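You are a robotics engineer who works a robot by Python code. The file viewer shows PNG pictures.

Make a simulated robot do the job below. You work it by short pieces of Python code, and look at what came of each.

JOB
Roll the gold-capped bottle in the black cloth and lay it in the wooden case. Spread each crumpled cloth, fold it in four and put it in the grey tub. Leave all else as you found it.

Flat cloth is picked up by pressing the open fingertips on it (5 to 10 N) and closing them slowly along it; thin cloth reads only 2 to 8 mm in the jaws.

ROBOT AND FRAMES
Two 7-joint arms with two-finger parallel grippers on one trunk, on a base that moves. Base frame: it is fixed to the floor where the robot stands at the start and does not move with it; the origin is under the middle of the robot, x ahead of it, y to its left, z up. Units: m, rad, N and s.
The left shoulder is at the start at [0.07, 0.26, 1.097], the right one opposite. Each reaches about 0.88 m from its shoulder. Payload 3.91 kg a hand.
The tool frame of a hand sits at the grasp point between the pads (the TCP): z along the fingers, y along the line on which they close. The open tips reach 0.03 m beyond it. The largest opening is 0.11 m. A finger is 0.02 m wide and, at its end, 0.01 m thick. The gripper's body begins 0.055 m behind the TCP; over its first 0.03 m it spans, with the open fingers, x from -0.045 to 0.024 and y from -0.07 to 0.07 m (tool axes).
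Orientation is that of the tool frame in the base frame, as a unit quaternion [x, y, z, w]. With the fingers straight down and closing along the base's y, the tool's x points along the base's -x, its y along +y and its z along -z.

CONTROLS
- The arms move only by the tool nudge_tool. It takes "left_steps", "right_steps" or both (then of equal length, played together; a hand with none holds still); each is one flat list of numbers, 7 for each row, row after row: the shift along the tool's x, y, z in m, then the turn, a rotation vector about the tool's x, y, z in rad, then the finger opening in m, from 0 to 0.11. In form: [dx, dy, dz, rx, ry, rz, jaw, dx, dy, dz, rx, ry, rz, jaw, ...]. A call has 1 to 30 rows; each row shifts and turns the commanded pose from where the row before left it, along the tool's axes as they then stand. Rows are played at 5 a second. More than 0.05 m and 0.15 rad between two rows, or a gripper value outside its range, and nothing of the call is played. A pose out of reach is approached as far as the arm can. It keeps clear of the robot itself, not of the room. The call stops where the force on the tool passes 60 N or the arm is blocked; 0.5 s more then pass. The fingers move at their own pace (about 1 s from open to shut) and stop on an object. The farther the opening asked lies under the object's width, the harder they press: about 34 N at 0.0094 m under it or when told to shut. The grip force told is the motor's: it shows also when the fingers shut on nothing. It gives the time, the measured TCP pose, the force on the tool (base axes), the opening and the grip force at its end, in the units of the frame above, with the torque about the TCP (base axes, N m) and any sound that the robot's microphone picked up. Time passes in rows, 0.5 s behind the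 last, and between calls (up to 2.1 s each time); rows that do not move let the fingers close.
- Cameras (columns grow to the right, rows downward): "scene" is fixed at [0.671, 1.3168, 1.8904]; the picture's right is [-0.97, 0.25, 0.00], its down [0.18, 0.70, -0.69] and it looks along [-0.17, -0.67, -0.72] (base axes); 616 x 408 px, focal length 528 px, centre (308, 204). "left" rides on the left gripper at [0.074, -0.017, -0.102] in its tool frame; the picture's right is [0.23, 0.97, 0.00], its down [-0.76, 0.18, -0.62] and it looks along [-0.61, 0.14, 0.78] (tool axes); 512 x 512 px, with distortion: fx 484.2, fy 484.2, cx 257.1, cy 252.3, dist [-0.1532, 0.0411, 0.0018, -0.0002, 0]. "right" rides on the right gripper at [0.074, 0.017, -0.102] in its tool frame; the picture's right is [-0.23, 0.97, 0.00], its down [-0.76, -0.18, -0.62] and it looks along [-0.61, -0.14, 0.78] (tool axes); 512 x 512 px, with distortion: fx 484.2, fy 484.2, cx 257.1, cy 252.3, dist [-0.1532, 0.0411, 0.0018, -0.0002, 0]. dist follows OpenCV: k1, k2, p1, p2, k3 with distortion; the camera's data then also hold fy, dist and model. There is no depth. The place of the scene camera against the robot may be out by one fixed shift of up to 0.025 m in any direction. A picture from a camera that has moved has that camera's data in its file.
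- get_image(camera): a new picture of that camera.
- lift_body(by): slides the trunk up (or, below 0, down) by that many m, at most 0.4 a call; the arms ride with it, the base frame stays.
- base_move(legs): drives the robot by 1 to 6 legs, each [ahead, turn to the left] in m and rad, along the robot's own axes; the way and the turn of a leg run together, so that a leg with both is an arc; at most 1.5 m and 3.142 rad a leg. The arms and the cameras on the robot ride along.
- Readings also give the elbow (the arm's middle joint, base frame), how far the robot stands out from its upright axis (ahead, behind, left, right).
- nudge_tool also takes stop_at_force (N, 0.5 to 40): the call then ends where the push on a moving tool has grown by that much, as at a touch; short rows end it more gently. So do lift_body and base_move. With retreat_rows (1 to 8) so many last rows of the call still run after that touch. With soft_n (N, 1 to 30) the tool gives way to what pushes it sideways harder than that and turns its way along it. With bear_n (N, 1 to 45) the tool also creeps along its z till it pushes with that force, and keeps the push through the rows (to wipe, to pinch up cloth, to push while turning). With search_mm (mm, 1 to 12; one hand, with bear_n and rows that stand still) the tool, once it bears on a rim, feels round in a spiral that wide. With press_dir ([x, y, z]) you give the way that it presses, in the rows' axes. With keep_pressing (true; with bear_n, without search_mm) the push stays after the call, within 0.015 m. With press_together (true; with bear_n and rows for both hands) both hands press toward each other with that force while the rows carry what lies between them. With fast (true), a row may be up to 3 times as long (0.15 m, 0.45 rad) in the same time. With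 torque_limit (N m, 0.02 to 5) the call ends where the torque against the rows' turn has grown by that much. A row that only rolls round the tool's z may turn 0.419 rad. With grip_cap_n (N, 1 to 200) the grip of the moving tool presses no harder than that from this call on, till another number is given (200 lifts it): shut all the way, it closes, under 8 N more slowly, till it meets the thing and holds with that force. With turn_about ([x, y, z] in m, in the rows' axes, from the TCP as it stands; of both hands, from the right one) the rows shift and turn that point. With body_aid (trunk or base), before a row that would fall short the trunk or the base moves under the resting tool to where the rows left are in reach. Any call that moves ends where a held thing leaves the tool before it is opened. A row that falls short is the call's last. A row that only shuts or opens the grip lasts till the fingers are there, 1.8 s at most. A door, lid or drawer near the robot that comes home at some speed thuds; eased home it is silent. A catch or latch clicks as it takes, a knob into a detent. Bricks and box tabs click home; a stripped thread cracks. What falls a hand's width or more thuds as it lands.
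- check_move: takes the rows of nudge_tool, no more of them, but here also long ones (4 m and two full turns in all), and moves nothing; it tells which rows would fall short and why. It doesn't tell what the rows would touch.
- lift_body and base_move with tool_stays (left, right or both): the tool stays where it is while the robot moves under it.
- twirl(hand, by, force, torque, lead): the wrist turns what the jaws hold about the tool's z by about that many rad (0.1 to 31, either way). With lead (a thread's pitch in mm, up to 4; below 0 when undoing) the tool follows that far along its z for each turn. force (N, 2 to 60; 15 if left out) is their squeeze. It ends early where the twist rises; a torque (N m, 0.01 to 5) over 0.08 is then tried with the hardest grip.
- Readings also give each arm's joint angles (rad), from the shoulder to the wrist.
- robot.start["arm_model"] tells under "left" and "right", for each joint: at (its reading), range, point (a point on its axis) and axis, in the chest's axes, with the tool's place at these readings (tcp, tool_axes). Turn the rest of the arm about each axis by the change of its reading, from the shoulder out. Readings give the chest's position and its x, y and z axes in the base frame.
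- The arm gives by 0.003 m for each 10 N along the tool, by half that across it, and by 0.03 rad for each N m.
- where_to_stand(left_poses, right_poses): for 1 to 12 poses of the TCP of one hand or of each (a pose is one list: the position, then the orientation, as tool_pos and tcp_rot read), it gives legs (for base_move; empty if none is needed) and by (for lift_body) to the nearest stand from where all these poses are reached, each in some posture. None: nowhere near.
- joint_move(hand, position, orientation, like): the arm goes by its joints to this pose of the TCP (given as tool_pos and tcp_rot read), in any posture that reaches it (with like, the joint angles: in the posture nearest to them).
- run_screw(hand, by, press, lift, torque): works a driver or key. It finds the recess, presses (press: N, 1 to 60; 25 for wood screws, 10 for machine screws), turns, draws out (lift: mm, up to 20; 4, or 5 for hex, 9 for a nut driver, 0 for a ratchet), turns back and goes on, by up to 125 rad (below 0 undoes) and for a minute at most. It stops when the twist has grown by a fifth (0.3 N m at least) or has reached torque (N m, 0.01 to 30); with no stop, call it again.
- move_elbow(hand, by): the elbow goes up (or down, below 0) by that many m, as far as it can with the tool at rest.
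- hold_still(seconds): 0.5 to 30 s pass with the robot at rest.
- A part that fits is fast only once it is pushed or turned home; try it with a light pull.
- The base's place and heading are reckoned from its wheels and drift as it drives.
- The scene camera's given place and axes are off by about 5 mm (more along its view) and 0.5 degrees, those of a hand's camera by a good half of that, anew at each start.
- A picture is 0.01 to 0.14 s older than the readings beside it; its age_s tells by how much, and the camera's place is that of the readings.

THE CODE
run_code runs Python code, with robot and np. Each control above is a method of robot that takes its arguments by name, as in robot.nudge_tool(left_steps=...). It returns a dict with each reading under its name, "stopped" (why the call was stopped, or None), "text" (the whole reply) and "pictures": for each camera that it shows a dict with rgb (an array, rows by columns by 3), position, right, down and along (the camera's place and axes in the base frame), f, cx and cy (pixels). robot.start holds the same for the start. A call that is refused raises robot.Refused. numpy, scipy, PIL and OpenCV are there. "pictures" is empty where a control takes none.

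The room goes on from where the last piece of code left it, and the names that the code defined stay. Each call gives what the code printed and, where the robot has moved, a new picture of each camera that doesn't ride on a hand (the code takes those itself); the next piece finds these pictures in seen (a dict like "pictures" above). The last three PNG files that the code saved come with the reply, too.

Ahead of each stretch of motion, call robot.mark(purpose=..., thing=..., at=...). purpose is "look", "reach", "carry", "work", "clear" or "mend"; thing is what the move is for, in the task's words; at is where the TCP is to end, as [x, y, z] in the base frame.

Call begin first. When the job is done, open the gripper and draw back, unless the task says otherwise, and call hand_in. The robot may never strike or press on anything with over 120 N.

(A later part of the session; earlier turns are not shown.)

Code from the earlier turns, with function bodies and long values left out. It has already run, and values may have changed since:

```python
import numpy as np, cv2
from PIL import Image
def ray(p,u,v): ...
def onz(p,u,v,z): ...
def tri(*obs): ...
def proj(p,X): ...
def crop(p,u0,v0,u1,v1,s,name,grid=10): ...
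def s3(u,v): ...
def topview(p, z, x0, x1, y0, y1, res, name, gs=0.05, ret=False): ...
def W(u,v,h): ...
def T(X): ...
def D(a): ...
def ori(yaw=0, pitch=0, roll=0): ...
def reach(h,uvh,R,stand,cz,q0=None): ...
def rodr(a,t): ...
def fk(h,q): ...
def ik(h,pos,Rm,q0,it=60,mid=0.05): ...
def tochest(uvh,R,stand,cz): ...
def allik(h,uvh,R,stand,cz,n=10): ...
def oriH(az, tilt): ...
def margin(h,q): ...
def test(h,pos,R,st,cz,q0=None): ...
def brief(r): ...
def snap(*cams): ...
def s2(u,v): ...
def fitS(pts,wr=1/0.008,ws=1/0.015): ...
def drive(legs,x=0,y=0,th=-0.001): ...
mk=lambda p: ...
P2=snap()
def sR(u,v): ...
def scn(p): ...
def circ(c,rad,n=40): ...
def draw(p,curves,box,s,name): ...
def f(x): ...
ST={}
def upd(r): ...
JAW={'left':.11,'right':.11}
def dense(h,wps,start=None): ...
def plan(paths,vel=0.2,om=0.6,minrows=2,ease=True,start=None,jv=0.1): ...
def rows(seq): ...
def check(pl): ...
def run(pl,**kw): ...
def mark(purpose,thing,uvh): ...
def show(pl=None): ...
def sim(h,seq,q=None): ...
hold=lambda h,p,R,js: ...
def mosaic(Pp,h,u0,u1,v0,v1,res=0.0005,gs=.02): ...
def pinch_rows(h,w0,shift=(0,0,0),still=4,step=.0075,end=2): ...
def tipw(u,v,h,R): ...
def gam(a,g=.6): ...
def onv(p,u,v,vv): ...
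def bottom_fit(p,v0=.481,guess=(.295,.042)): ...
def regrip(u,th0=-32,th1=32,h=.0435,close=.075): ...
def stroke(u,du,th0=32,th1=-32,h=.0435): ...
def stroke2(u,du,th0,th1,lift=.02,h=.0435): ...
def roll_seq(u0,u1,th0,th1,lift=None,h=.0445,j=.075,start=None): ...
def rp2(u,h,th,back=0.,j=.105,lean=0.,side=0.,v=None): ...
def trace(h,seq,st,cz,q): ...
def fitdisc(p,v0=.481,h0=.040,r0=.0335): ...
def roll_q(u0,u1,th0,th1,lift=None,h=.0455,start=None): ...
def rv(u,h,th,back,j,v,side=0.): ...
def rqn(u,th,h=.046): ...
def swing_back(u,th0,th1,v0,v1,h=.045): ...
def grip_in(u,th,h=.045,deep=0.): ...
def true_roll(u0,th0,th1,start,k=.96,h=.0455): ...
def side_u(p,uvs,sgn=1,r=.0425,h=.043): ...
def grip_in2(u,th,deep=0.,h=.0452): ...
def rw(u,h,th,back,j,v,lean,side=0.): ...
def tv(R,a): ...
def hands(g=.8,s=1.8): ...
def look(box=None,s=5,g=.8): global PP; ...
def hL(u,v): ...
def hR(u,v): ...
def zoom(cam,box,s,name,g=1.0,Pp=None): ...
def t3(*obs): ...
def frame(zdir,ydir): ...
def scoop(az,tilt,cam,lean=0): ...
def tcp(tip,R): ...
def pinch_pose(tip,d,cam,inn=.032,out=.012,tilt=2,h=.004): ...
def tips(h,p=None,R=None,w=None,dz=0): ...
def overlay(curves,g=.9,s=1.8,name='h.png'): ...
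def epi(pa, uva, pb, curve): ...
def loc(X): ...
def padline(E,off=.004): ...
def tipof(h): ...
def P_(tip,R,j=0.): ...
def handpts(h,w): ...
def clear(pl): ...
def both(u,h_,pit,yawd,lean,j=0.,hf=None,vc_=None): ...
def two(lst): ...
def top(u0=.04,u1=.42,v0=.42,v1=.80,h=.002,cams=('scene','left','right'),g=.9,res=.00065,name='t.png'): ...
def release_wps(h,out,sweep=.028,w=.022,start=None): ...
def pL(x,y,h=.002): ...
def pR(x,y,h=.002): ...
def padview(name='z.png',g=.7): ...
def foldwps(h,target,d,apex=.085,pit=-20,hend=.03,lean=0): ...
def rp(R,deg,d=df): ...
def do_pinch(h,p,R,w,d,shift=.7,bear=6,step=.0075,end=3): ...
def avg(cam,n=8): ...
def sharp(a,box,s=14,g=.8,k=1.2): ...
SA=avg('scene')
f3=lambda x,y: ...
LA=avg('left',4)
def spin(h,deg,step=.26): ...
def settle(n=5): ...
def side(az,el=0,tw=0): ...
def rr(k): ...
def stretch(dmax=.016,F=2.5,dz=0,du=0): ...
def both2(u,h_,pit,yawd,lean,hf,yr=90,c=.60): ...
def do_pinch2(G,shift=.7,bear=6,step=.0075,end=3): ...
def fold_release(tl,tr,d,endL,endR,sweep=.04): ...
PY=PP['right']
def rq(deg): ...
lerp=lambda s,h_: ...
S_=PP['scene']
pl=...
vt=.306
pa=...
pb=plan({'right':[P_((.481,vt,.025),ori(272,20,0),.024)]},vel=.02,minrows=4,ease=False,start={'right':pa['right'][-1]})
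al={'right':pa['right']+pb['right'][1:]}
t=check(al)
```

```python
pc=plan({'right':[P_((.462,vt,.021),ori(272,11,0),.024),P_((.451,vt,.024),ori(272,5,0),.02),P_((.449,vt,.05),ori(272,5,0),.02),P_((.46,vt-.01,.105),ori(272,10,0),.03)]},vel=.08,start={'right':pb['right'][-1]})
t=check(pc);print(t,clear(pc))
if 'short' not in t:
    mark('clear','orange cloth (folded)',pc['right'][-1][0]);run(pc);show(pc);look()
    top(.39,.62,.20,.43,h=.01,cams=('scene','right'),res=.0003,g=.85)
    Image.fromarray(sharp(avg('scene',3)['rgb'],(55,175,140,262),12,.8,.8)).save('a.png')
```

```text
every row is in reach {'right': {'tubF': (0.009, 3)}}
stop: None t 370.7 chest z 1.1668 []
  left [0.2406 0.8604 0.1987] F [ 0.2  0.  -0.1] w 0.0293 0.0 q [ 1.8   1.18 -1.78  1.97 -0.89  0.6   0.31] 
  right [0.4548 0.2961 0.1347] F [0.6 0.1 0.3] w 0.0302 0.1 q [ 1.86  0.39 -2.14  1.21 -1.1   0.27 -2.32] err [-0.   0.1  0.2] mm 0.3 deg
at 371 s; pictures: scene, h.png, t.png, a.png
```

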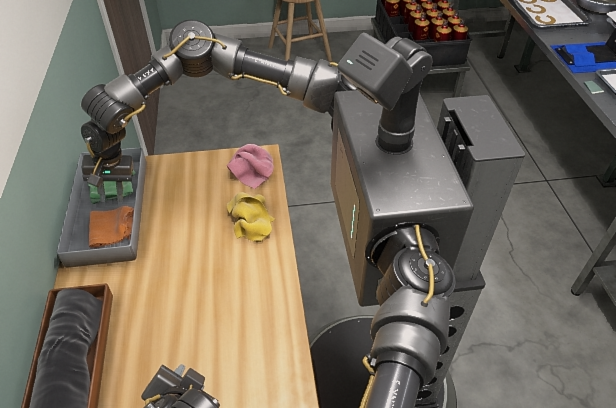

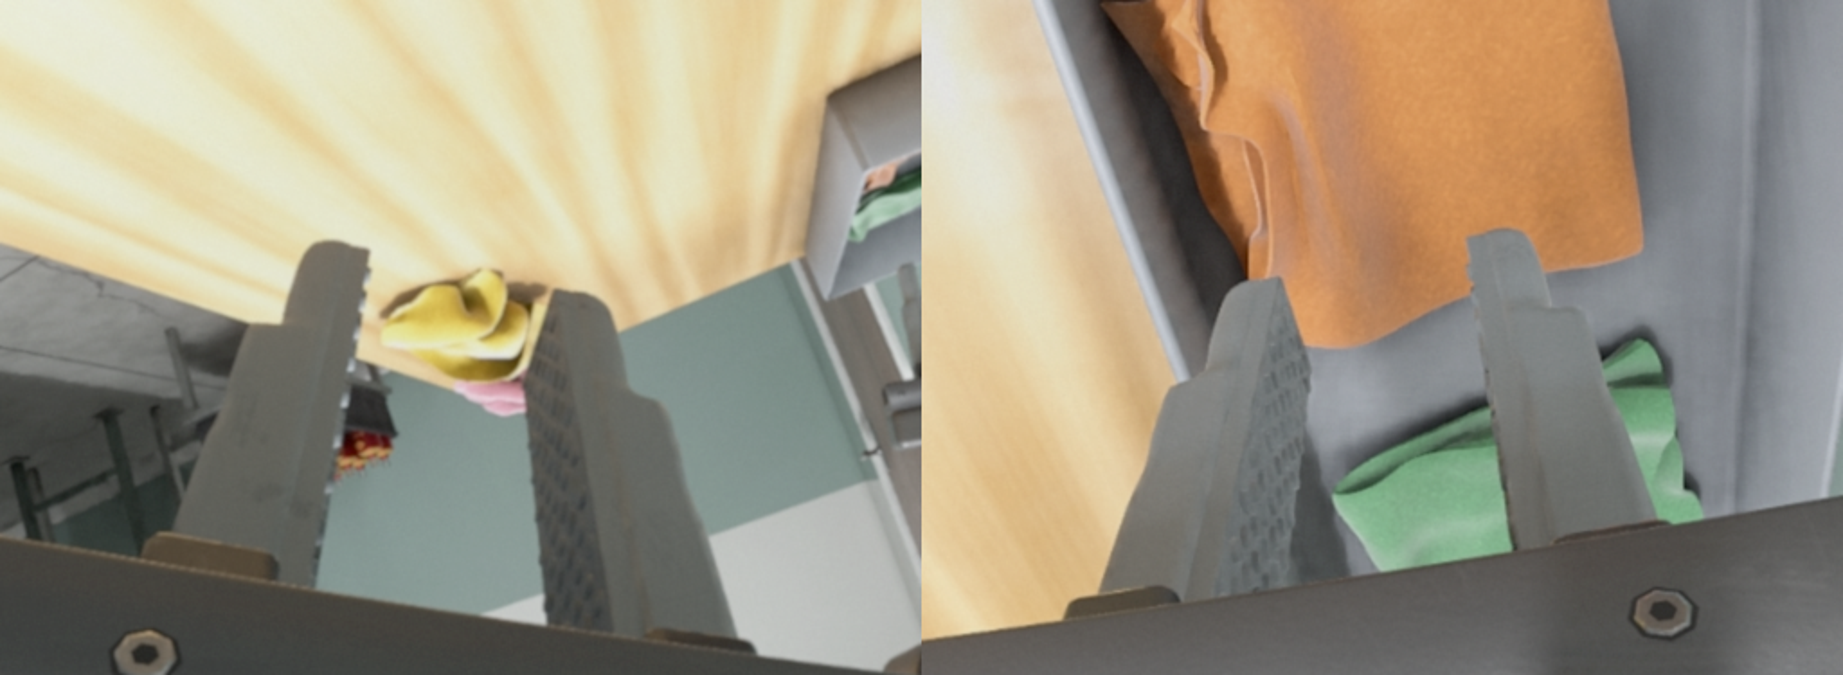

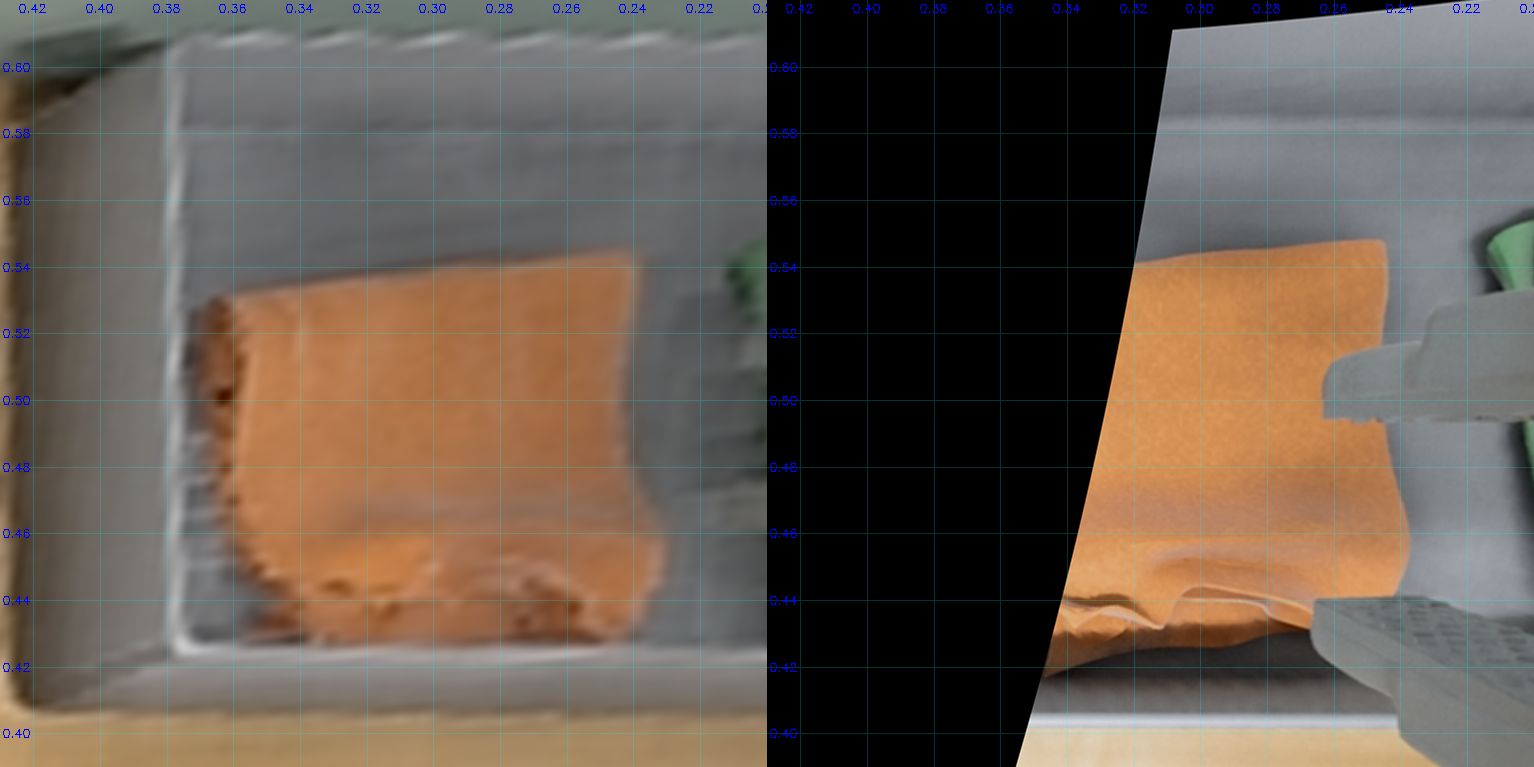

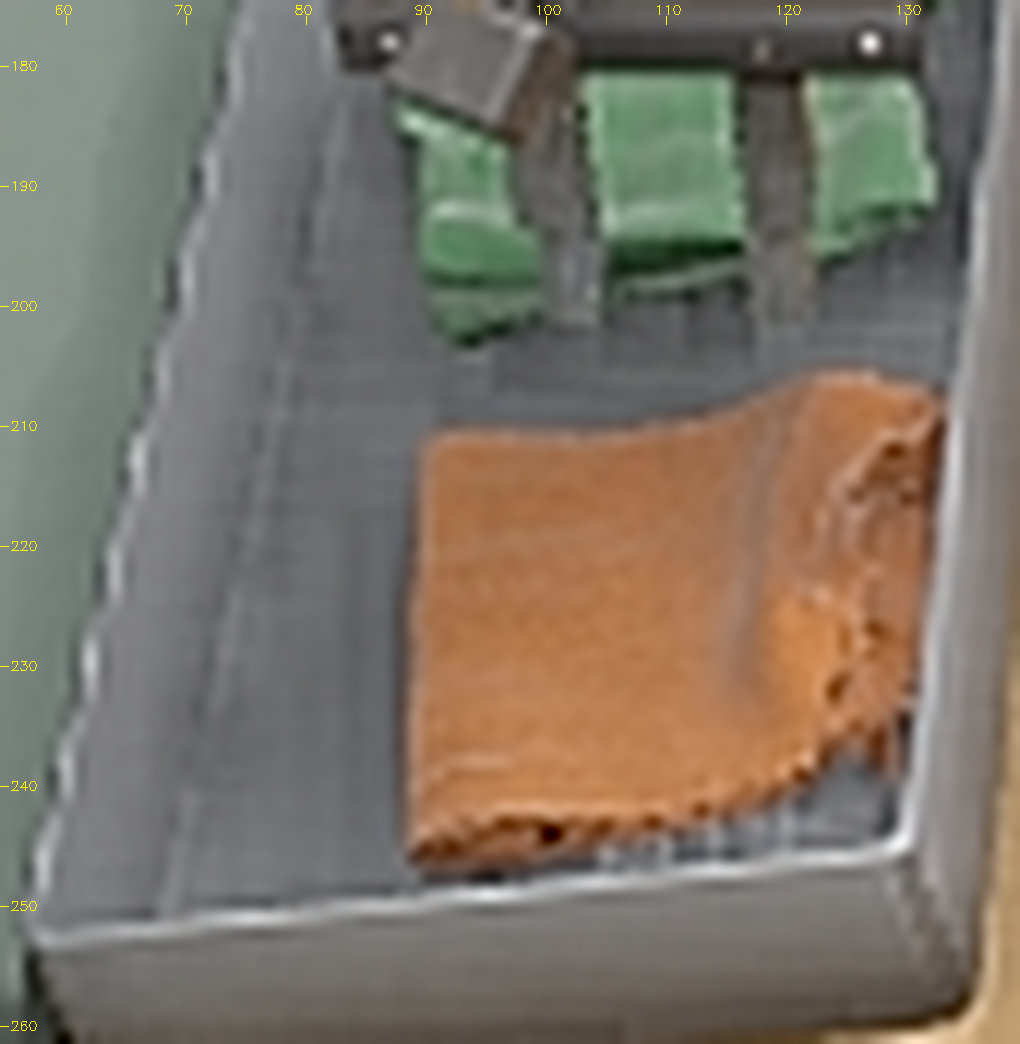

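```python
R_,S_=PP['right'],PP['scene']
Image.fromarray(sharp(R_['rgb'].astype(float),(70,0,260,200),6,1.,.6)).save('b.png')
top_edge=[(133,208),(129,211),(125,215),(124,221),(127,224),(126,229),(124,232),(122,238)]
for uv in[(1205,128),(1248,140),(1262,200),(1200,60),(1195,20)]: print(uv,epi(R_,hR(*uv),S_,top_edge))
print(t3((R_,*hR(1102,3)),(S_,130.5,234)))
```

```text
(1205, 128) (array([0.4354, 0.3216, 0.0494]), 0.1)
(1248, 140) (array([0.4418, 0.3038, 0.0037]), 0.0)
(1262, 200) (array([0.442 , 0.2954, 0.0284]), 0.0)
(1200, 60) (array([0.4367, 0.3303, 0.022 ]), 0.0)
(1195, 20) (array([0.4384, 0.3398, 0.0253]), 0.0)
(array([0.4211, 0.3494, 0.024 ]), array([1.9, 1.9]))
at 371 s; pictures: b.png
```

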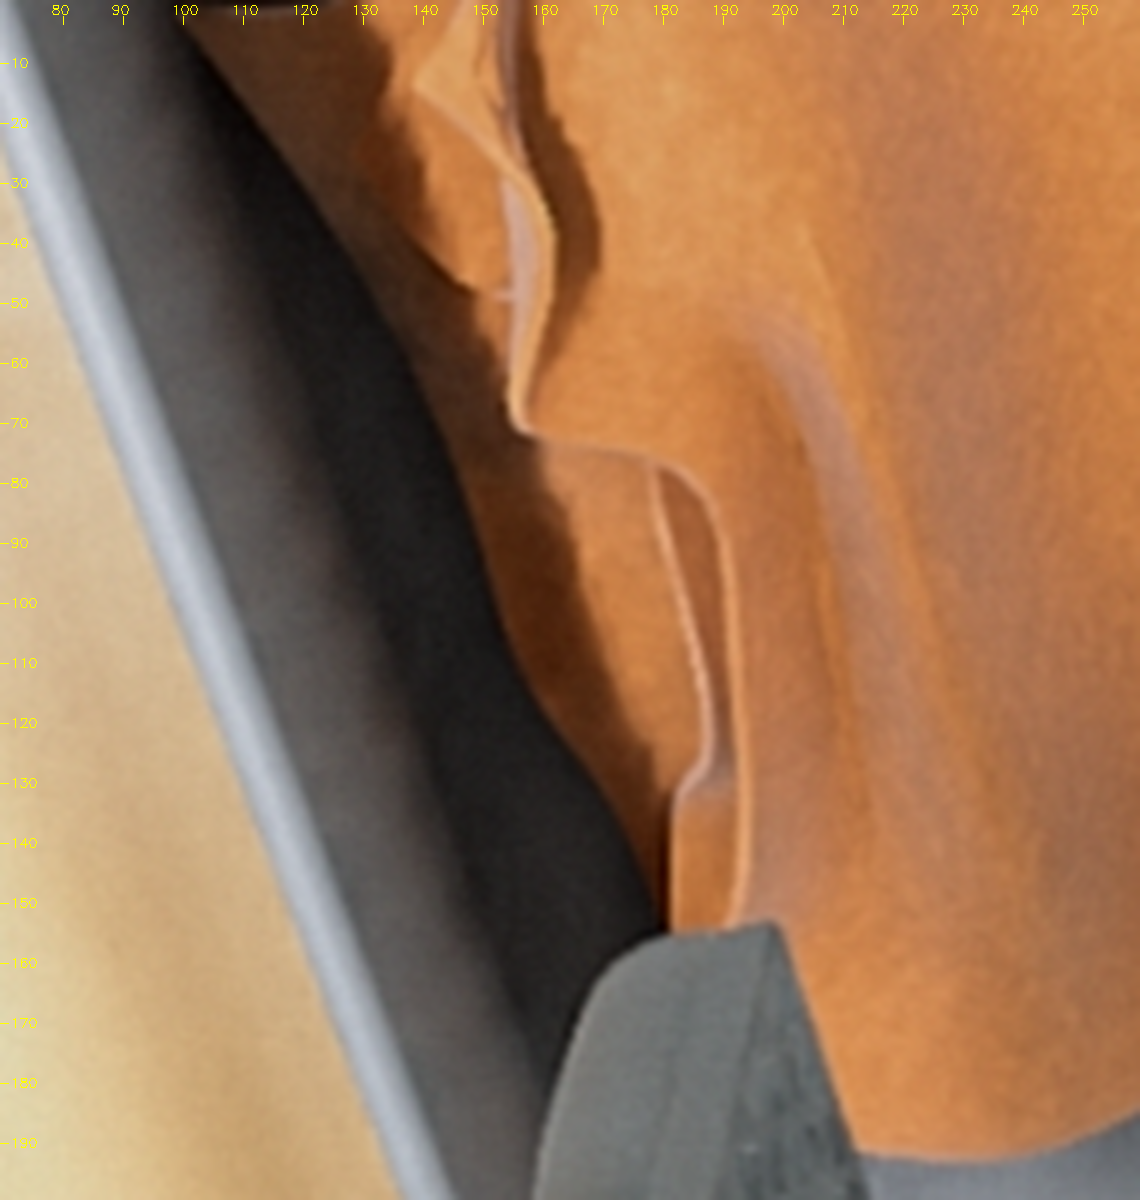

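```python
Rp=ori(180,3,0)
pl=plan({'right':[P_((.452,.303,.085),ori(215,6,0),.045),P_((.451,.303,.05),Rp,.054)]},vel=.1,om=.74)
p2=plan({'right':[P_((.448,.303,.02),Rp,.054),P_((.447,.303,.004),Rp,.054)]},vel=.03,start={'right':pl['right'][-1]})
t=check({'right':pl['right']+p2['right'][1:]});print(t,clear(pl),clear(p2))
if 'short' not in t:
    mark('work','orange cloth (press the fold flat)',p2['right'][-1][0]);run(pl);run(p2,stop_at_force=5);show();look()
    Image.fromarray(sharp(avg('scene',3)['rgb'],(55,175,140,262),12,.8,.8)).save('a.png')
```

```text
every row is in reach {'right': {}} {'right': {'tubF': (0.021, 8)}}
stop: stopped in row 9 (right hand): the force on the tool changed by as much as was asked; the commanded pose now lies on the row's line, as far along as the tool got t 376.6 chest z 1.1671 []
  left [0.2403 0.8604 0.1988] F [ 0.3 -0.2  0. ] w 0.0293 0.0 q [ 1.8   1.18 -1.78  1.97 -0.89  0.6   0.31] 
  right [0.4458 0.3028 0.0423] F [ 0.4 -0.1  2. ] w 0.0445 0.8 q [ 1.6   0.32 -1.96  0.95 -1.23  0.22 -0.9 ]
at 377 s; pictures: scene, h.png, a.png
```

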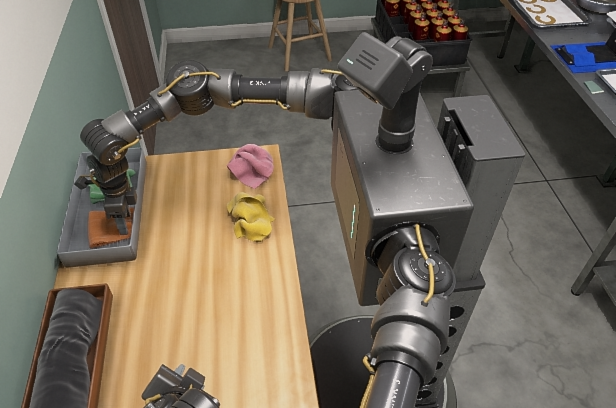

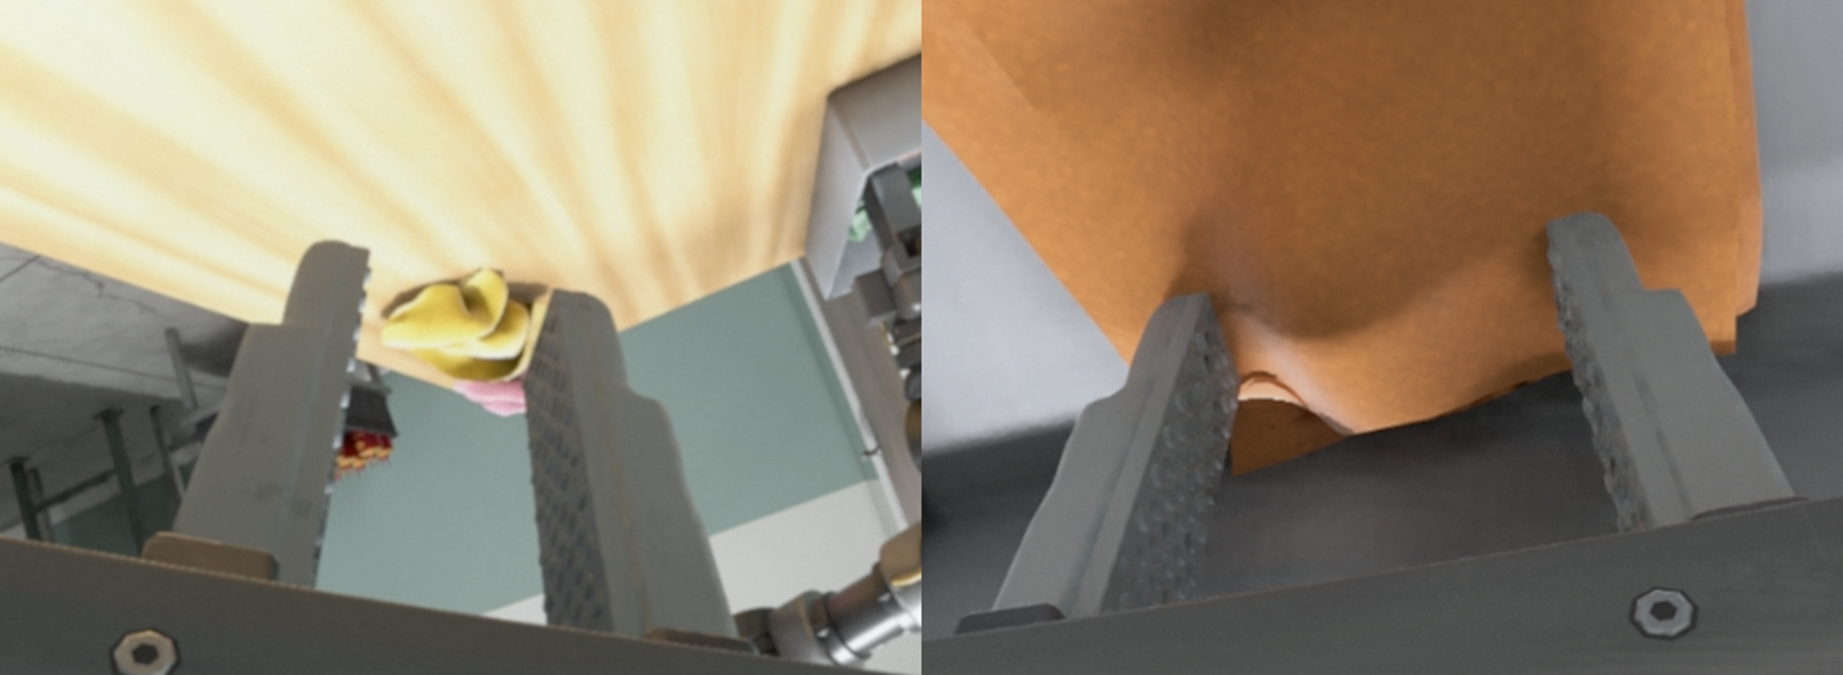

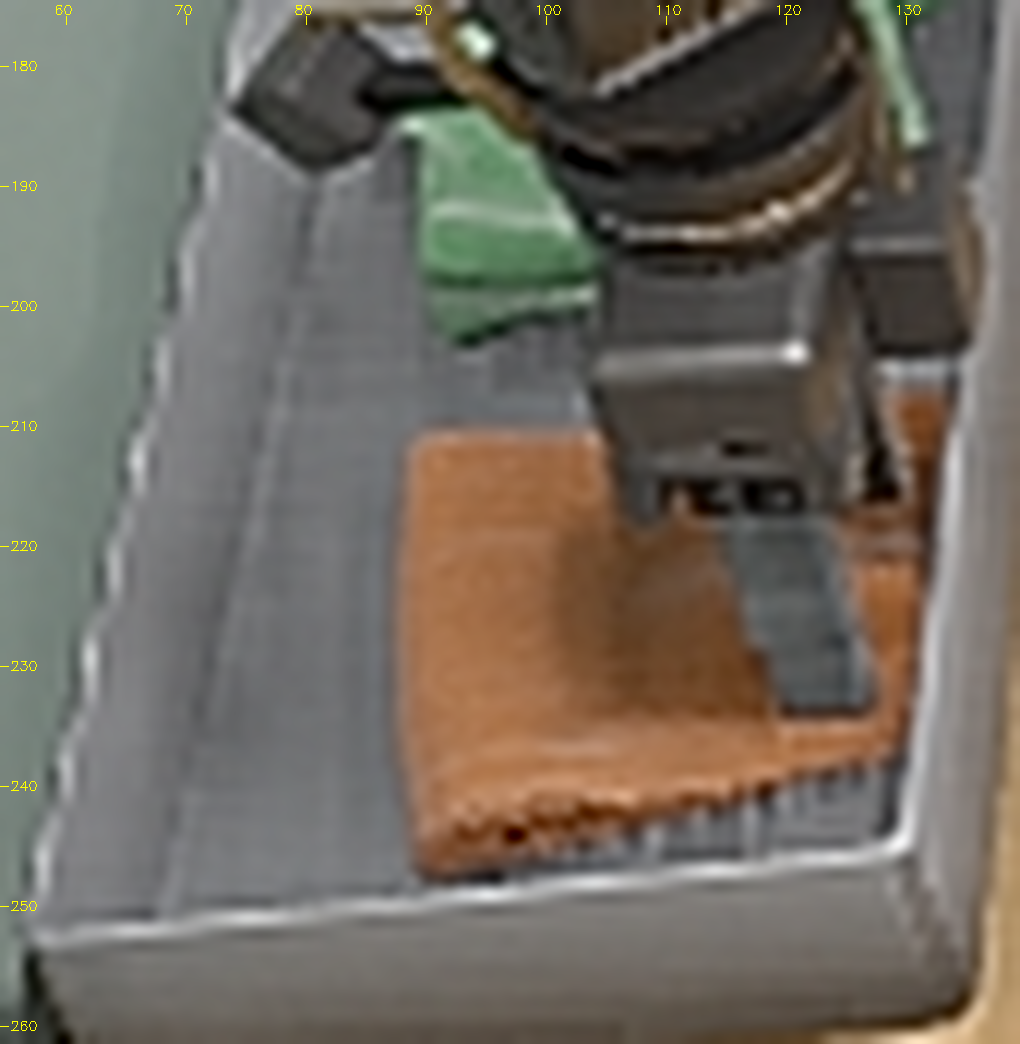

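```python
print('Y1',t3((PY,*hR(1417,460)),(SA,229,212.5)),t3((PY,*hR(1417,460)),(P2['right'],58.5,171.5)))
print('Y3',t3((P2['right'],115.3,140),(SA,237,238)))
print('Y2',t3((P2['right'],34,66.5),(SA,274.5,218.5)))
X=W(*t3((P2['right'],115.3,140),(SA,237,238))[0]);print(proj(PY,X[None]),proj(LA,X[None]))
Image.fromarray(np.hstack([mosaic(P2['right'],.01,0,.2,.22,.44,.0003),mosaic(dict(SA,rgb=SA['rgb'].astype(np.uint8)),.01,0,.2,.22,.44,.0003)])).save('t.png')
Image.fromarray(sharp(PY['rgb'].astype(float),(160,205,370,345),8,1.,.6)).save('b.png')
```

```text
Y1 (array([0.1672, 0.3034, 0.0162]), array([2.4, 2.4])) (array([0.166 , 0.3038, 0.0131]), array([1.8, 1.8]))
Y3 (array([0.1491, 0.3816, 0.0013]), array([0.3, 0.3]))
Y2 (array([0.0433, 0.3285, 0.0036]), array([0.5, 0.5]))
[[178.75764722 234.07236858]] [[262.53681128 177.09150788]]
at 377 s; pictures: t.png, b.png
```

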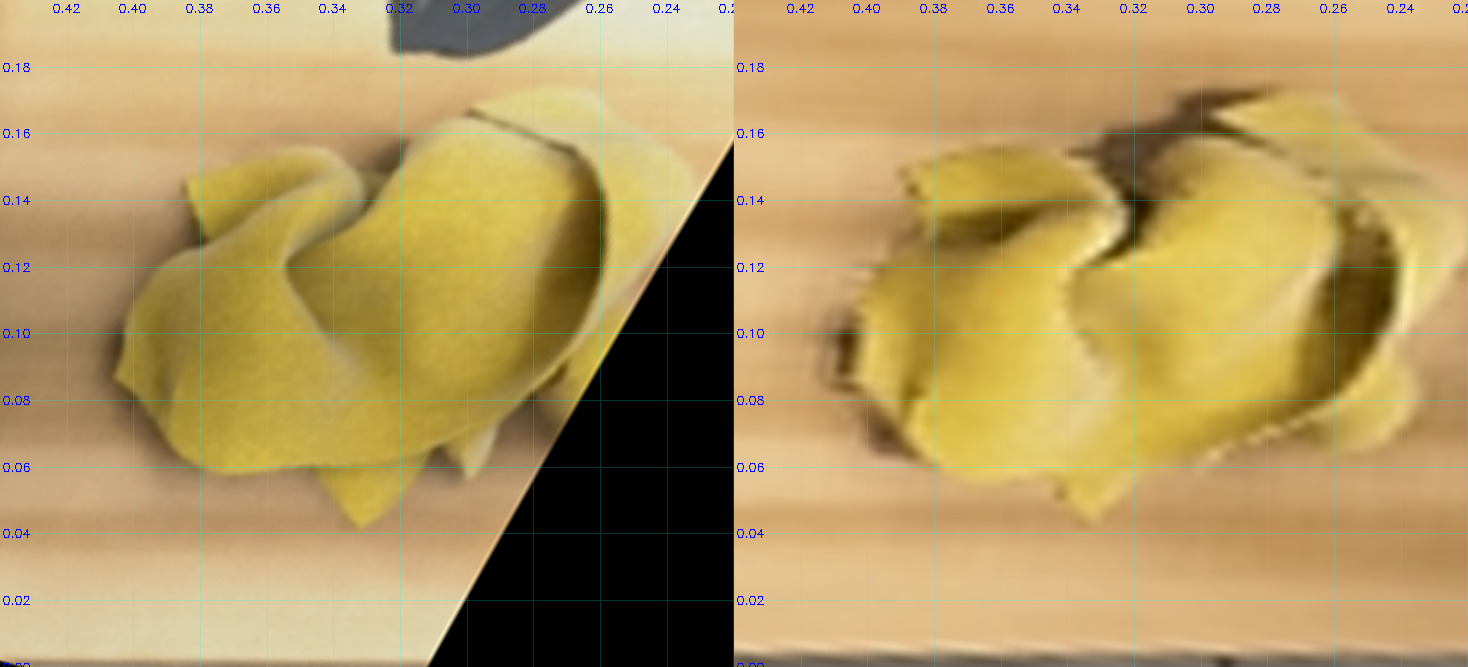

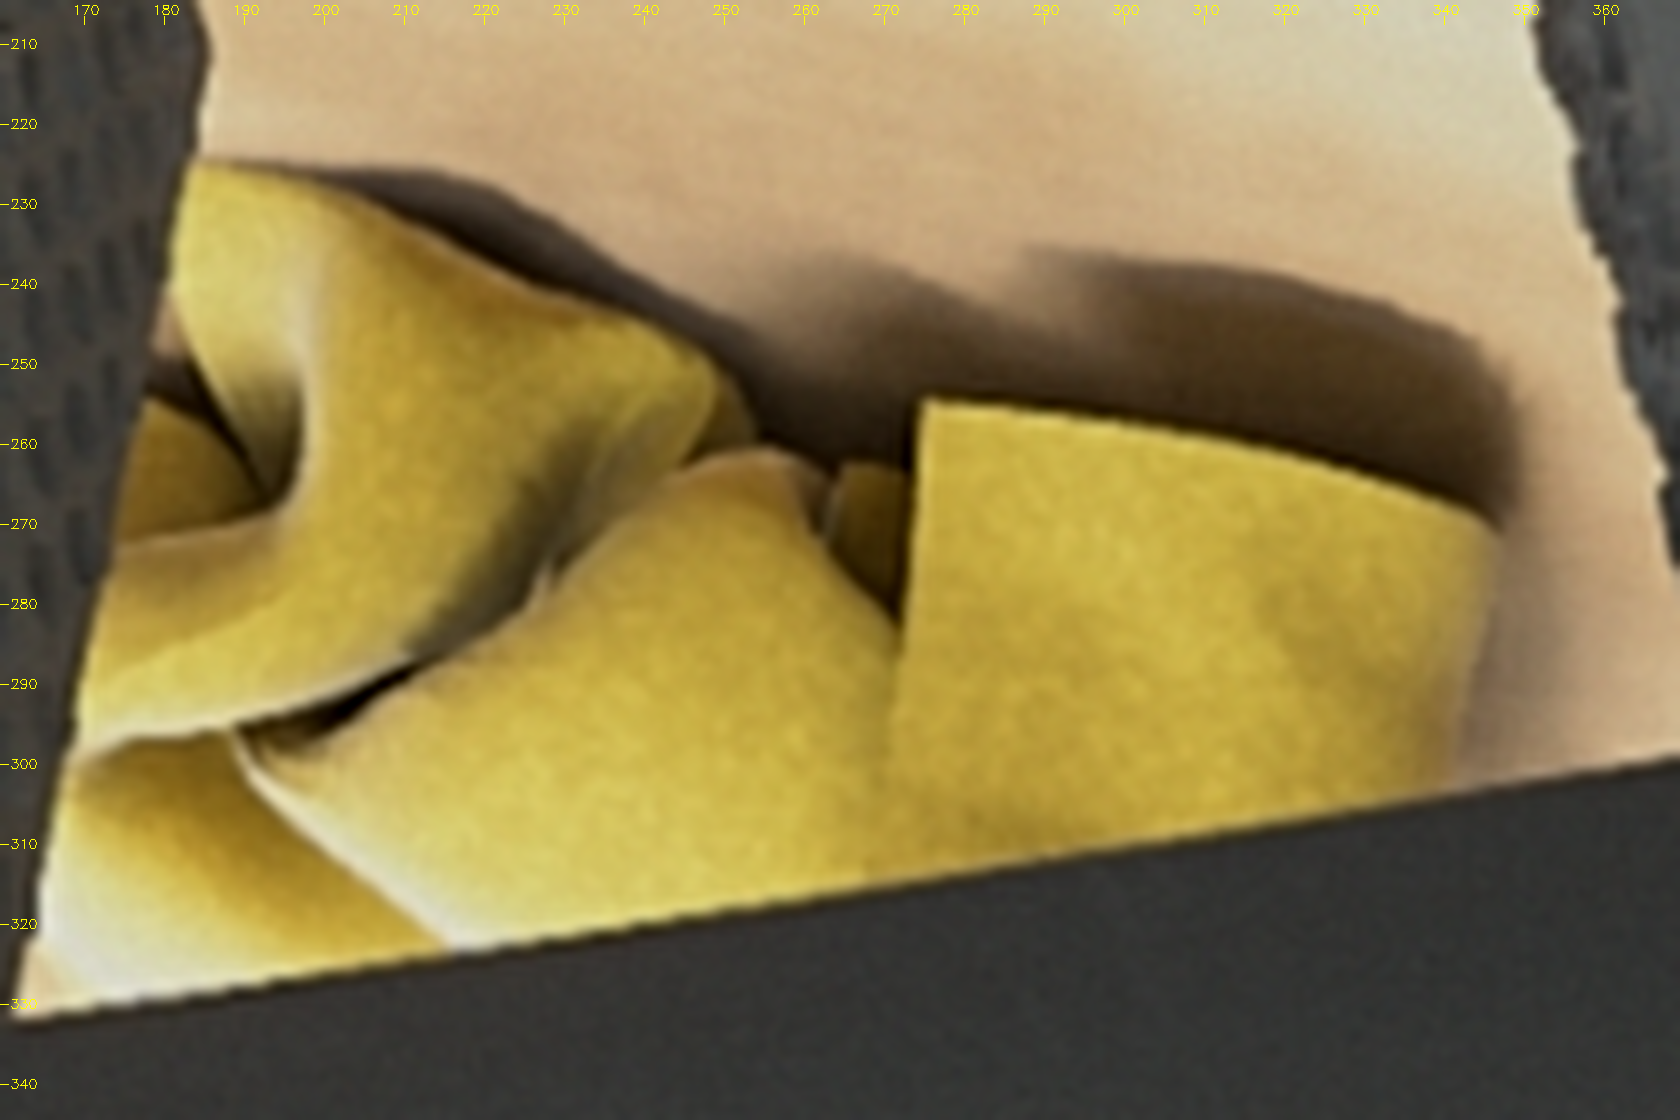

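```python
t0=tipof('right');Rp=ST['right']['R'];w0=ST['right']['w'];JAW['right']=.046
pa=plan({'right':[P_(t0+[.02,0,0],rp(Rp,2,(1,0)),.046)]},vel=.04)
dY=np.array([np.cos(np.radians(-125)),np.sin(np.radians(-125))])
gY=pinch_pose((.149,.382),dY,-1,inn=.028,out=.010)
pl=plan({'right':[P_(t0+[.02,0,.04],rp(Rp,2,(1,0)),.046),P_((.44,.31,.10),ori(175,4,2),.044)]},vel=.12,start={'right':pa['right'][-1]})
t=check({'right':pa['right']+pl['right'][1:]});print(t,clear(pa),clear(pl))
if 'short' not in t:
    mark('work','orange cloth (press the fold flat)',pa['right'][-1][0]);run(pa)
    pl=plan({'right':[P_(t0+[.02,0,.045],rp(Rp,2,(1,0)),.046),P_((.42,.32,.105),ori(175,4,2),.044),P_((.27,.36,.105),ori(158,0,3),.04),(gY[0]+[0,0,.075],gY[1],gY[2])]},vel=.17,start={'right':pa['right'][-1]})
    t=check(pl);print(t,clear(pl))
    if 'short' not in t:
        mark('reach','yellow cloth (corner)',gY[0]+[0,0,.075]);run(pl);show(pl);look();overlay(tips('right',*gY[:3]))
        Image.fromarray(sharp(avg('scene',3)['rgb'],(55,160,145,262),11,.8,.8)).save('a.png')
```

```text
every row is in reach {'right': {'tubF': (0.022, 0)}} {'right': {}}
every row is in reach {'right': {}}
stop: None t 381.2 chest z 1.1664 []
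  left [0.2406 0.8599 0.1989] F [ 0.1 -0.1 -0.2] w 0.0293 0.0 q [ 1.8   1.18 -1.78  1.97 -0.89  0.6   0.31] 
  right [0.1444 0.3745 0.1073] F [ 0.5 -0.1  0.4] w 0.0396 0.0 q [ 1.9   0.44 -2.01  2.41 -1.18  0.02  0.94] err [-0.  -1.  -1.7] mm 0.5 deg
at 381 s; pictures: scene, h.png, a.png
```

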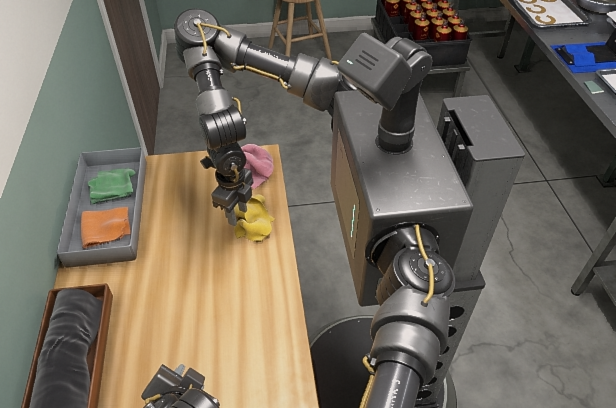

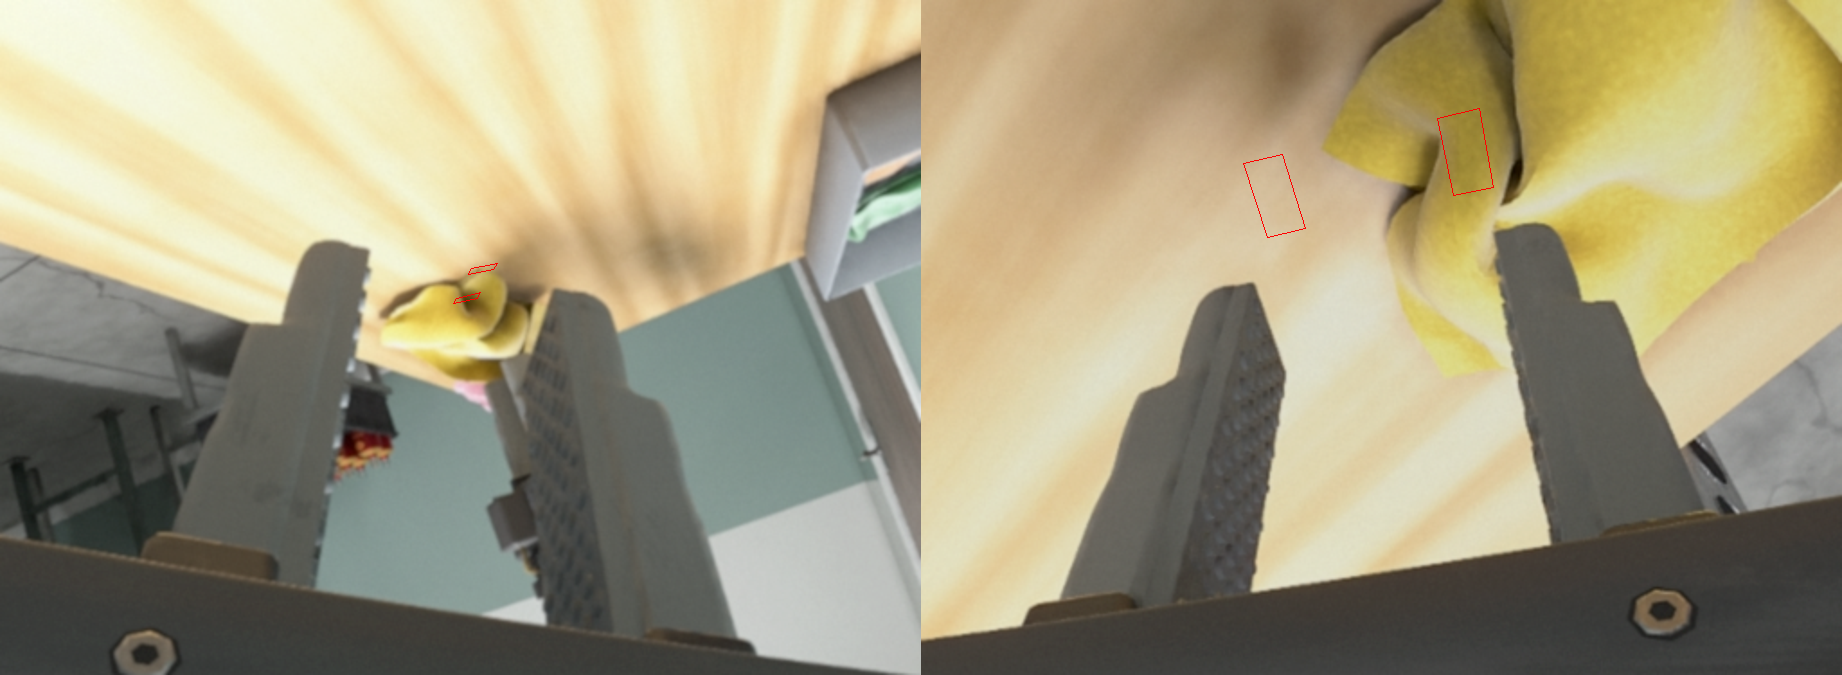

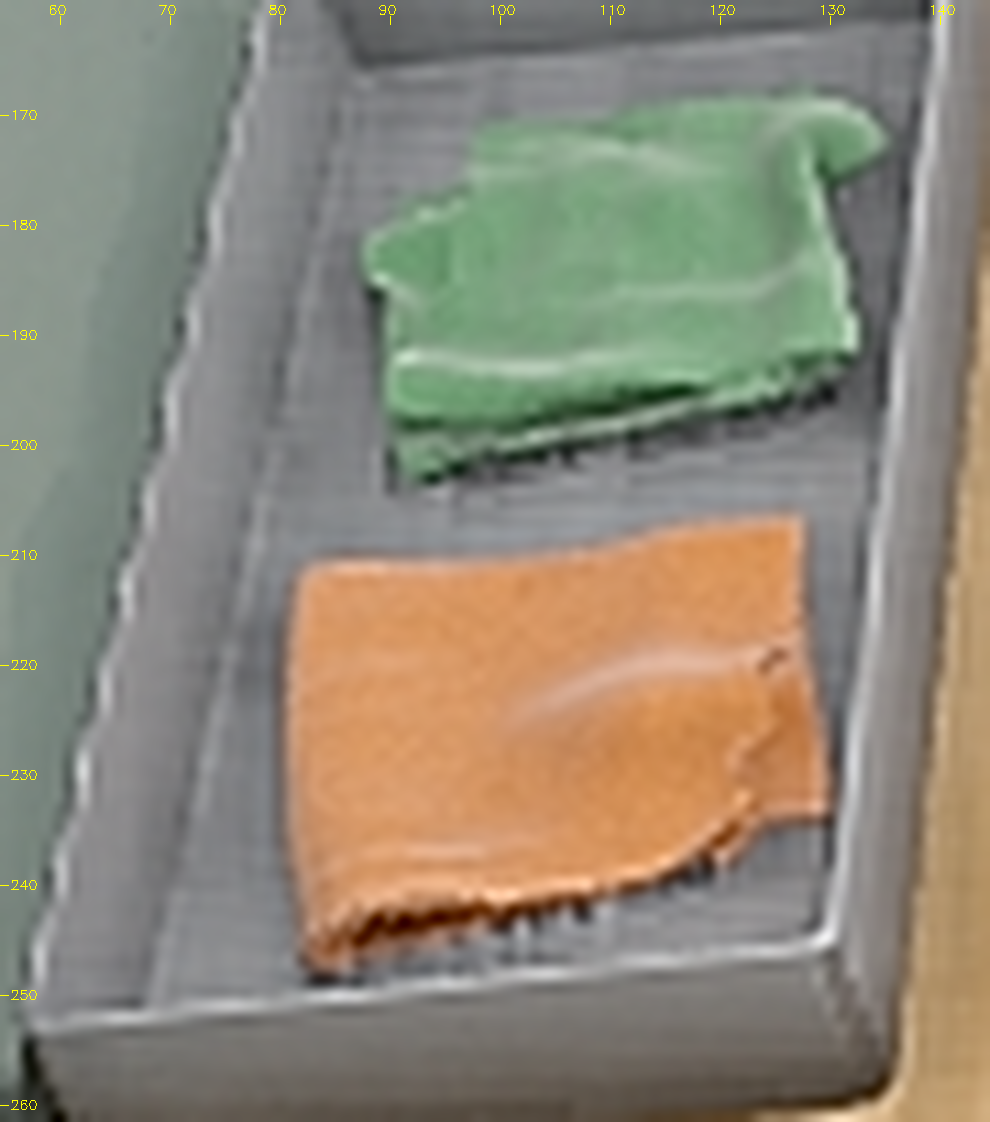

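```python
import inspect
look((330,120,560,300),6)
print(gY[0],gY[2],gY[3]); print(ST['right']['p'],ST['right']['w'])
gY2=pinch_pose((.149,.382),gY[3],-1,inn=.024,out=.010)
overlay(tips('right',gY2[0],gY2[1],gY2[2]))
top(.0,.26,.0,.5,h=.005,cams=('scene',),res=.0005)
```

```text
[0.14443834 0.37548527 0.03398172] 0.038 [-0.57357644 -0.81915204  0.        ]
[0.14442219 0.37453246 0.1073    ] 0.0396
at 381 s; pictures: a.png, h.png, t.png
```

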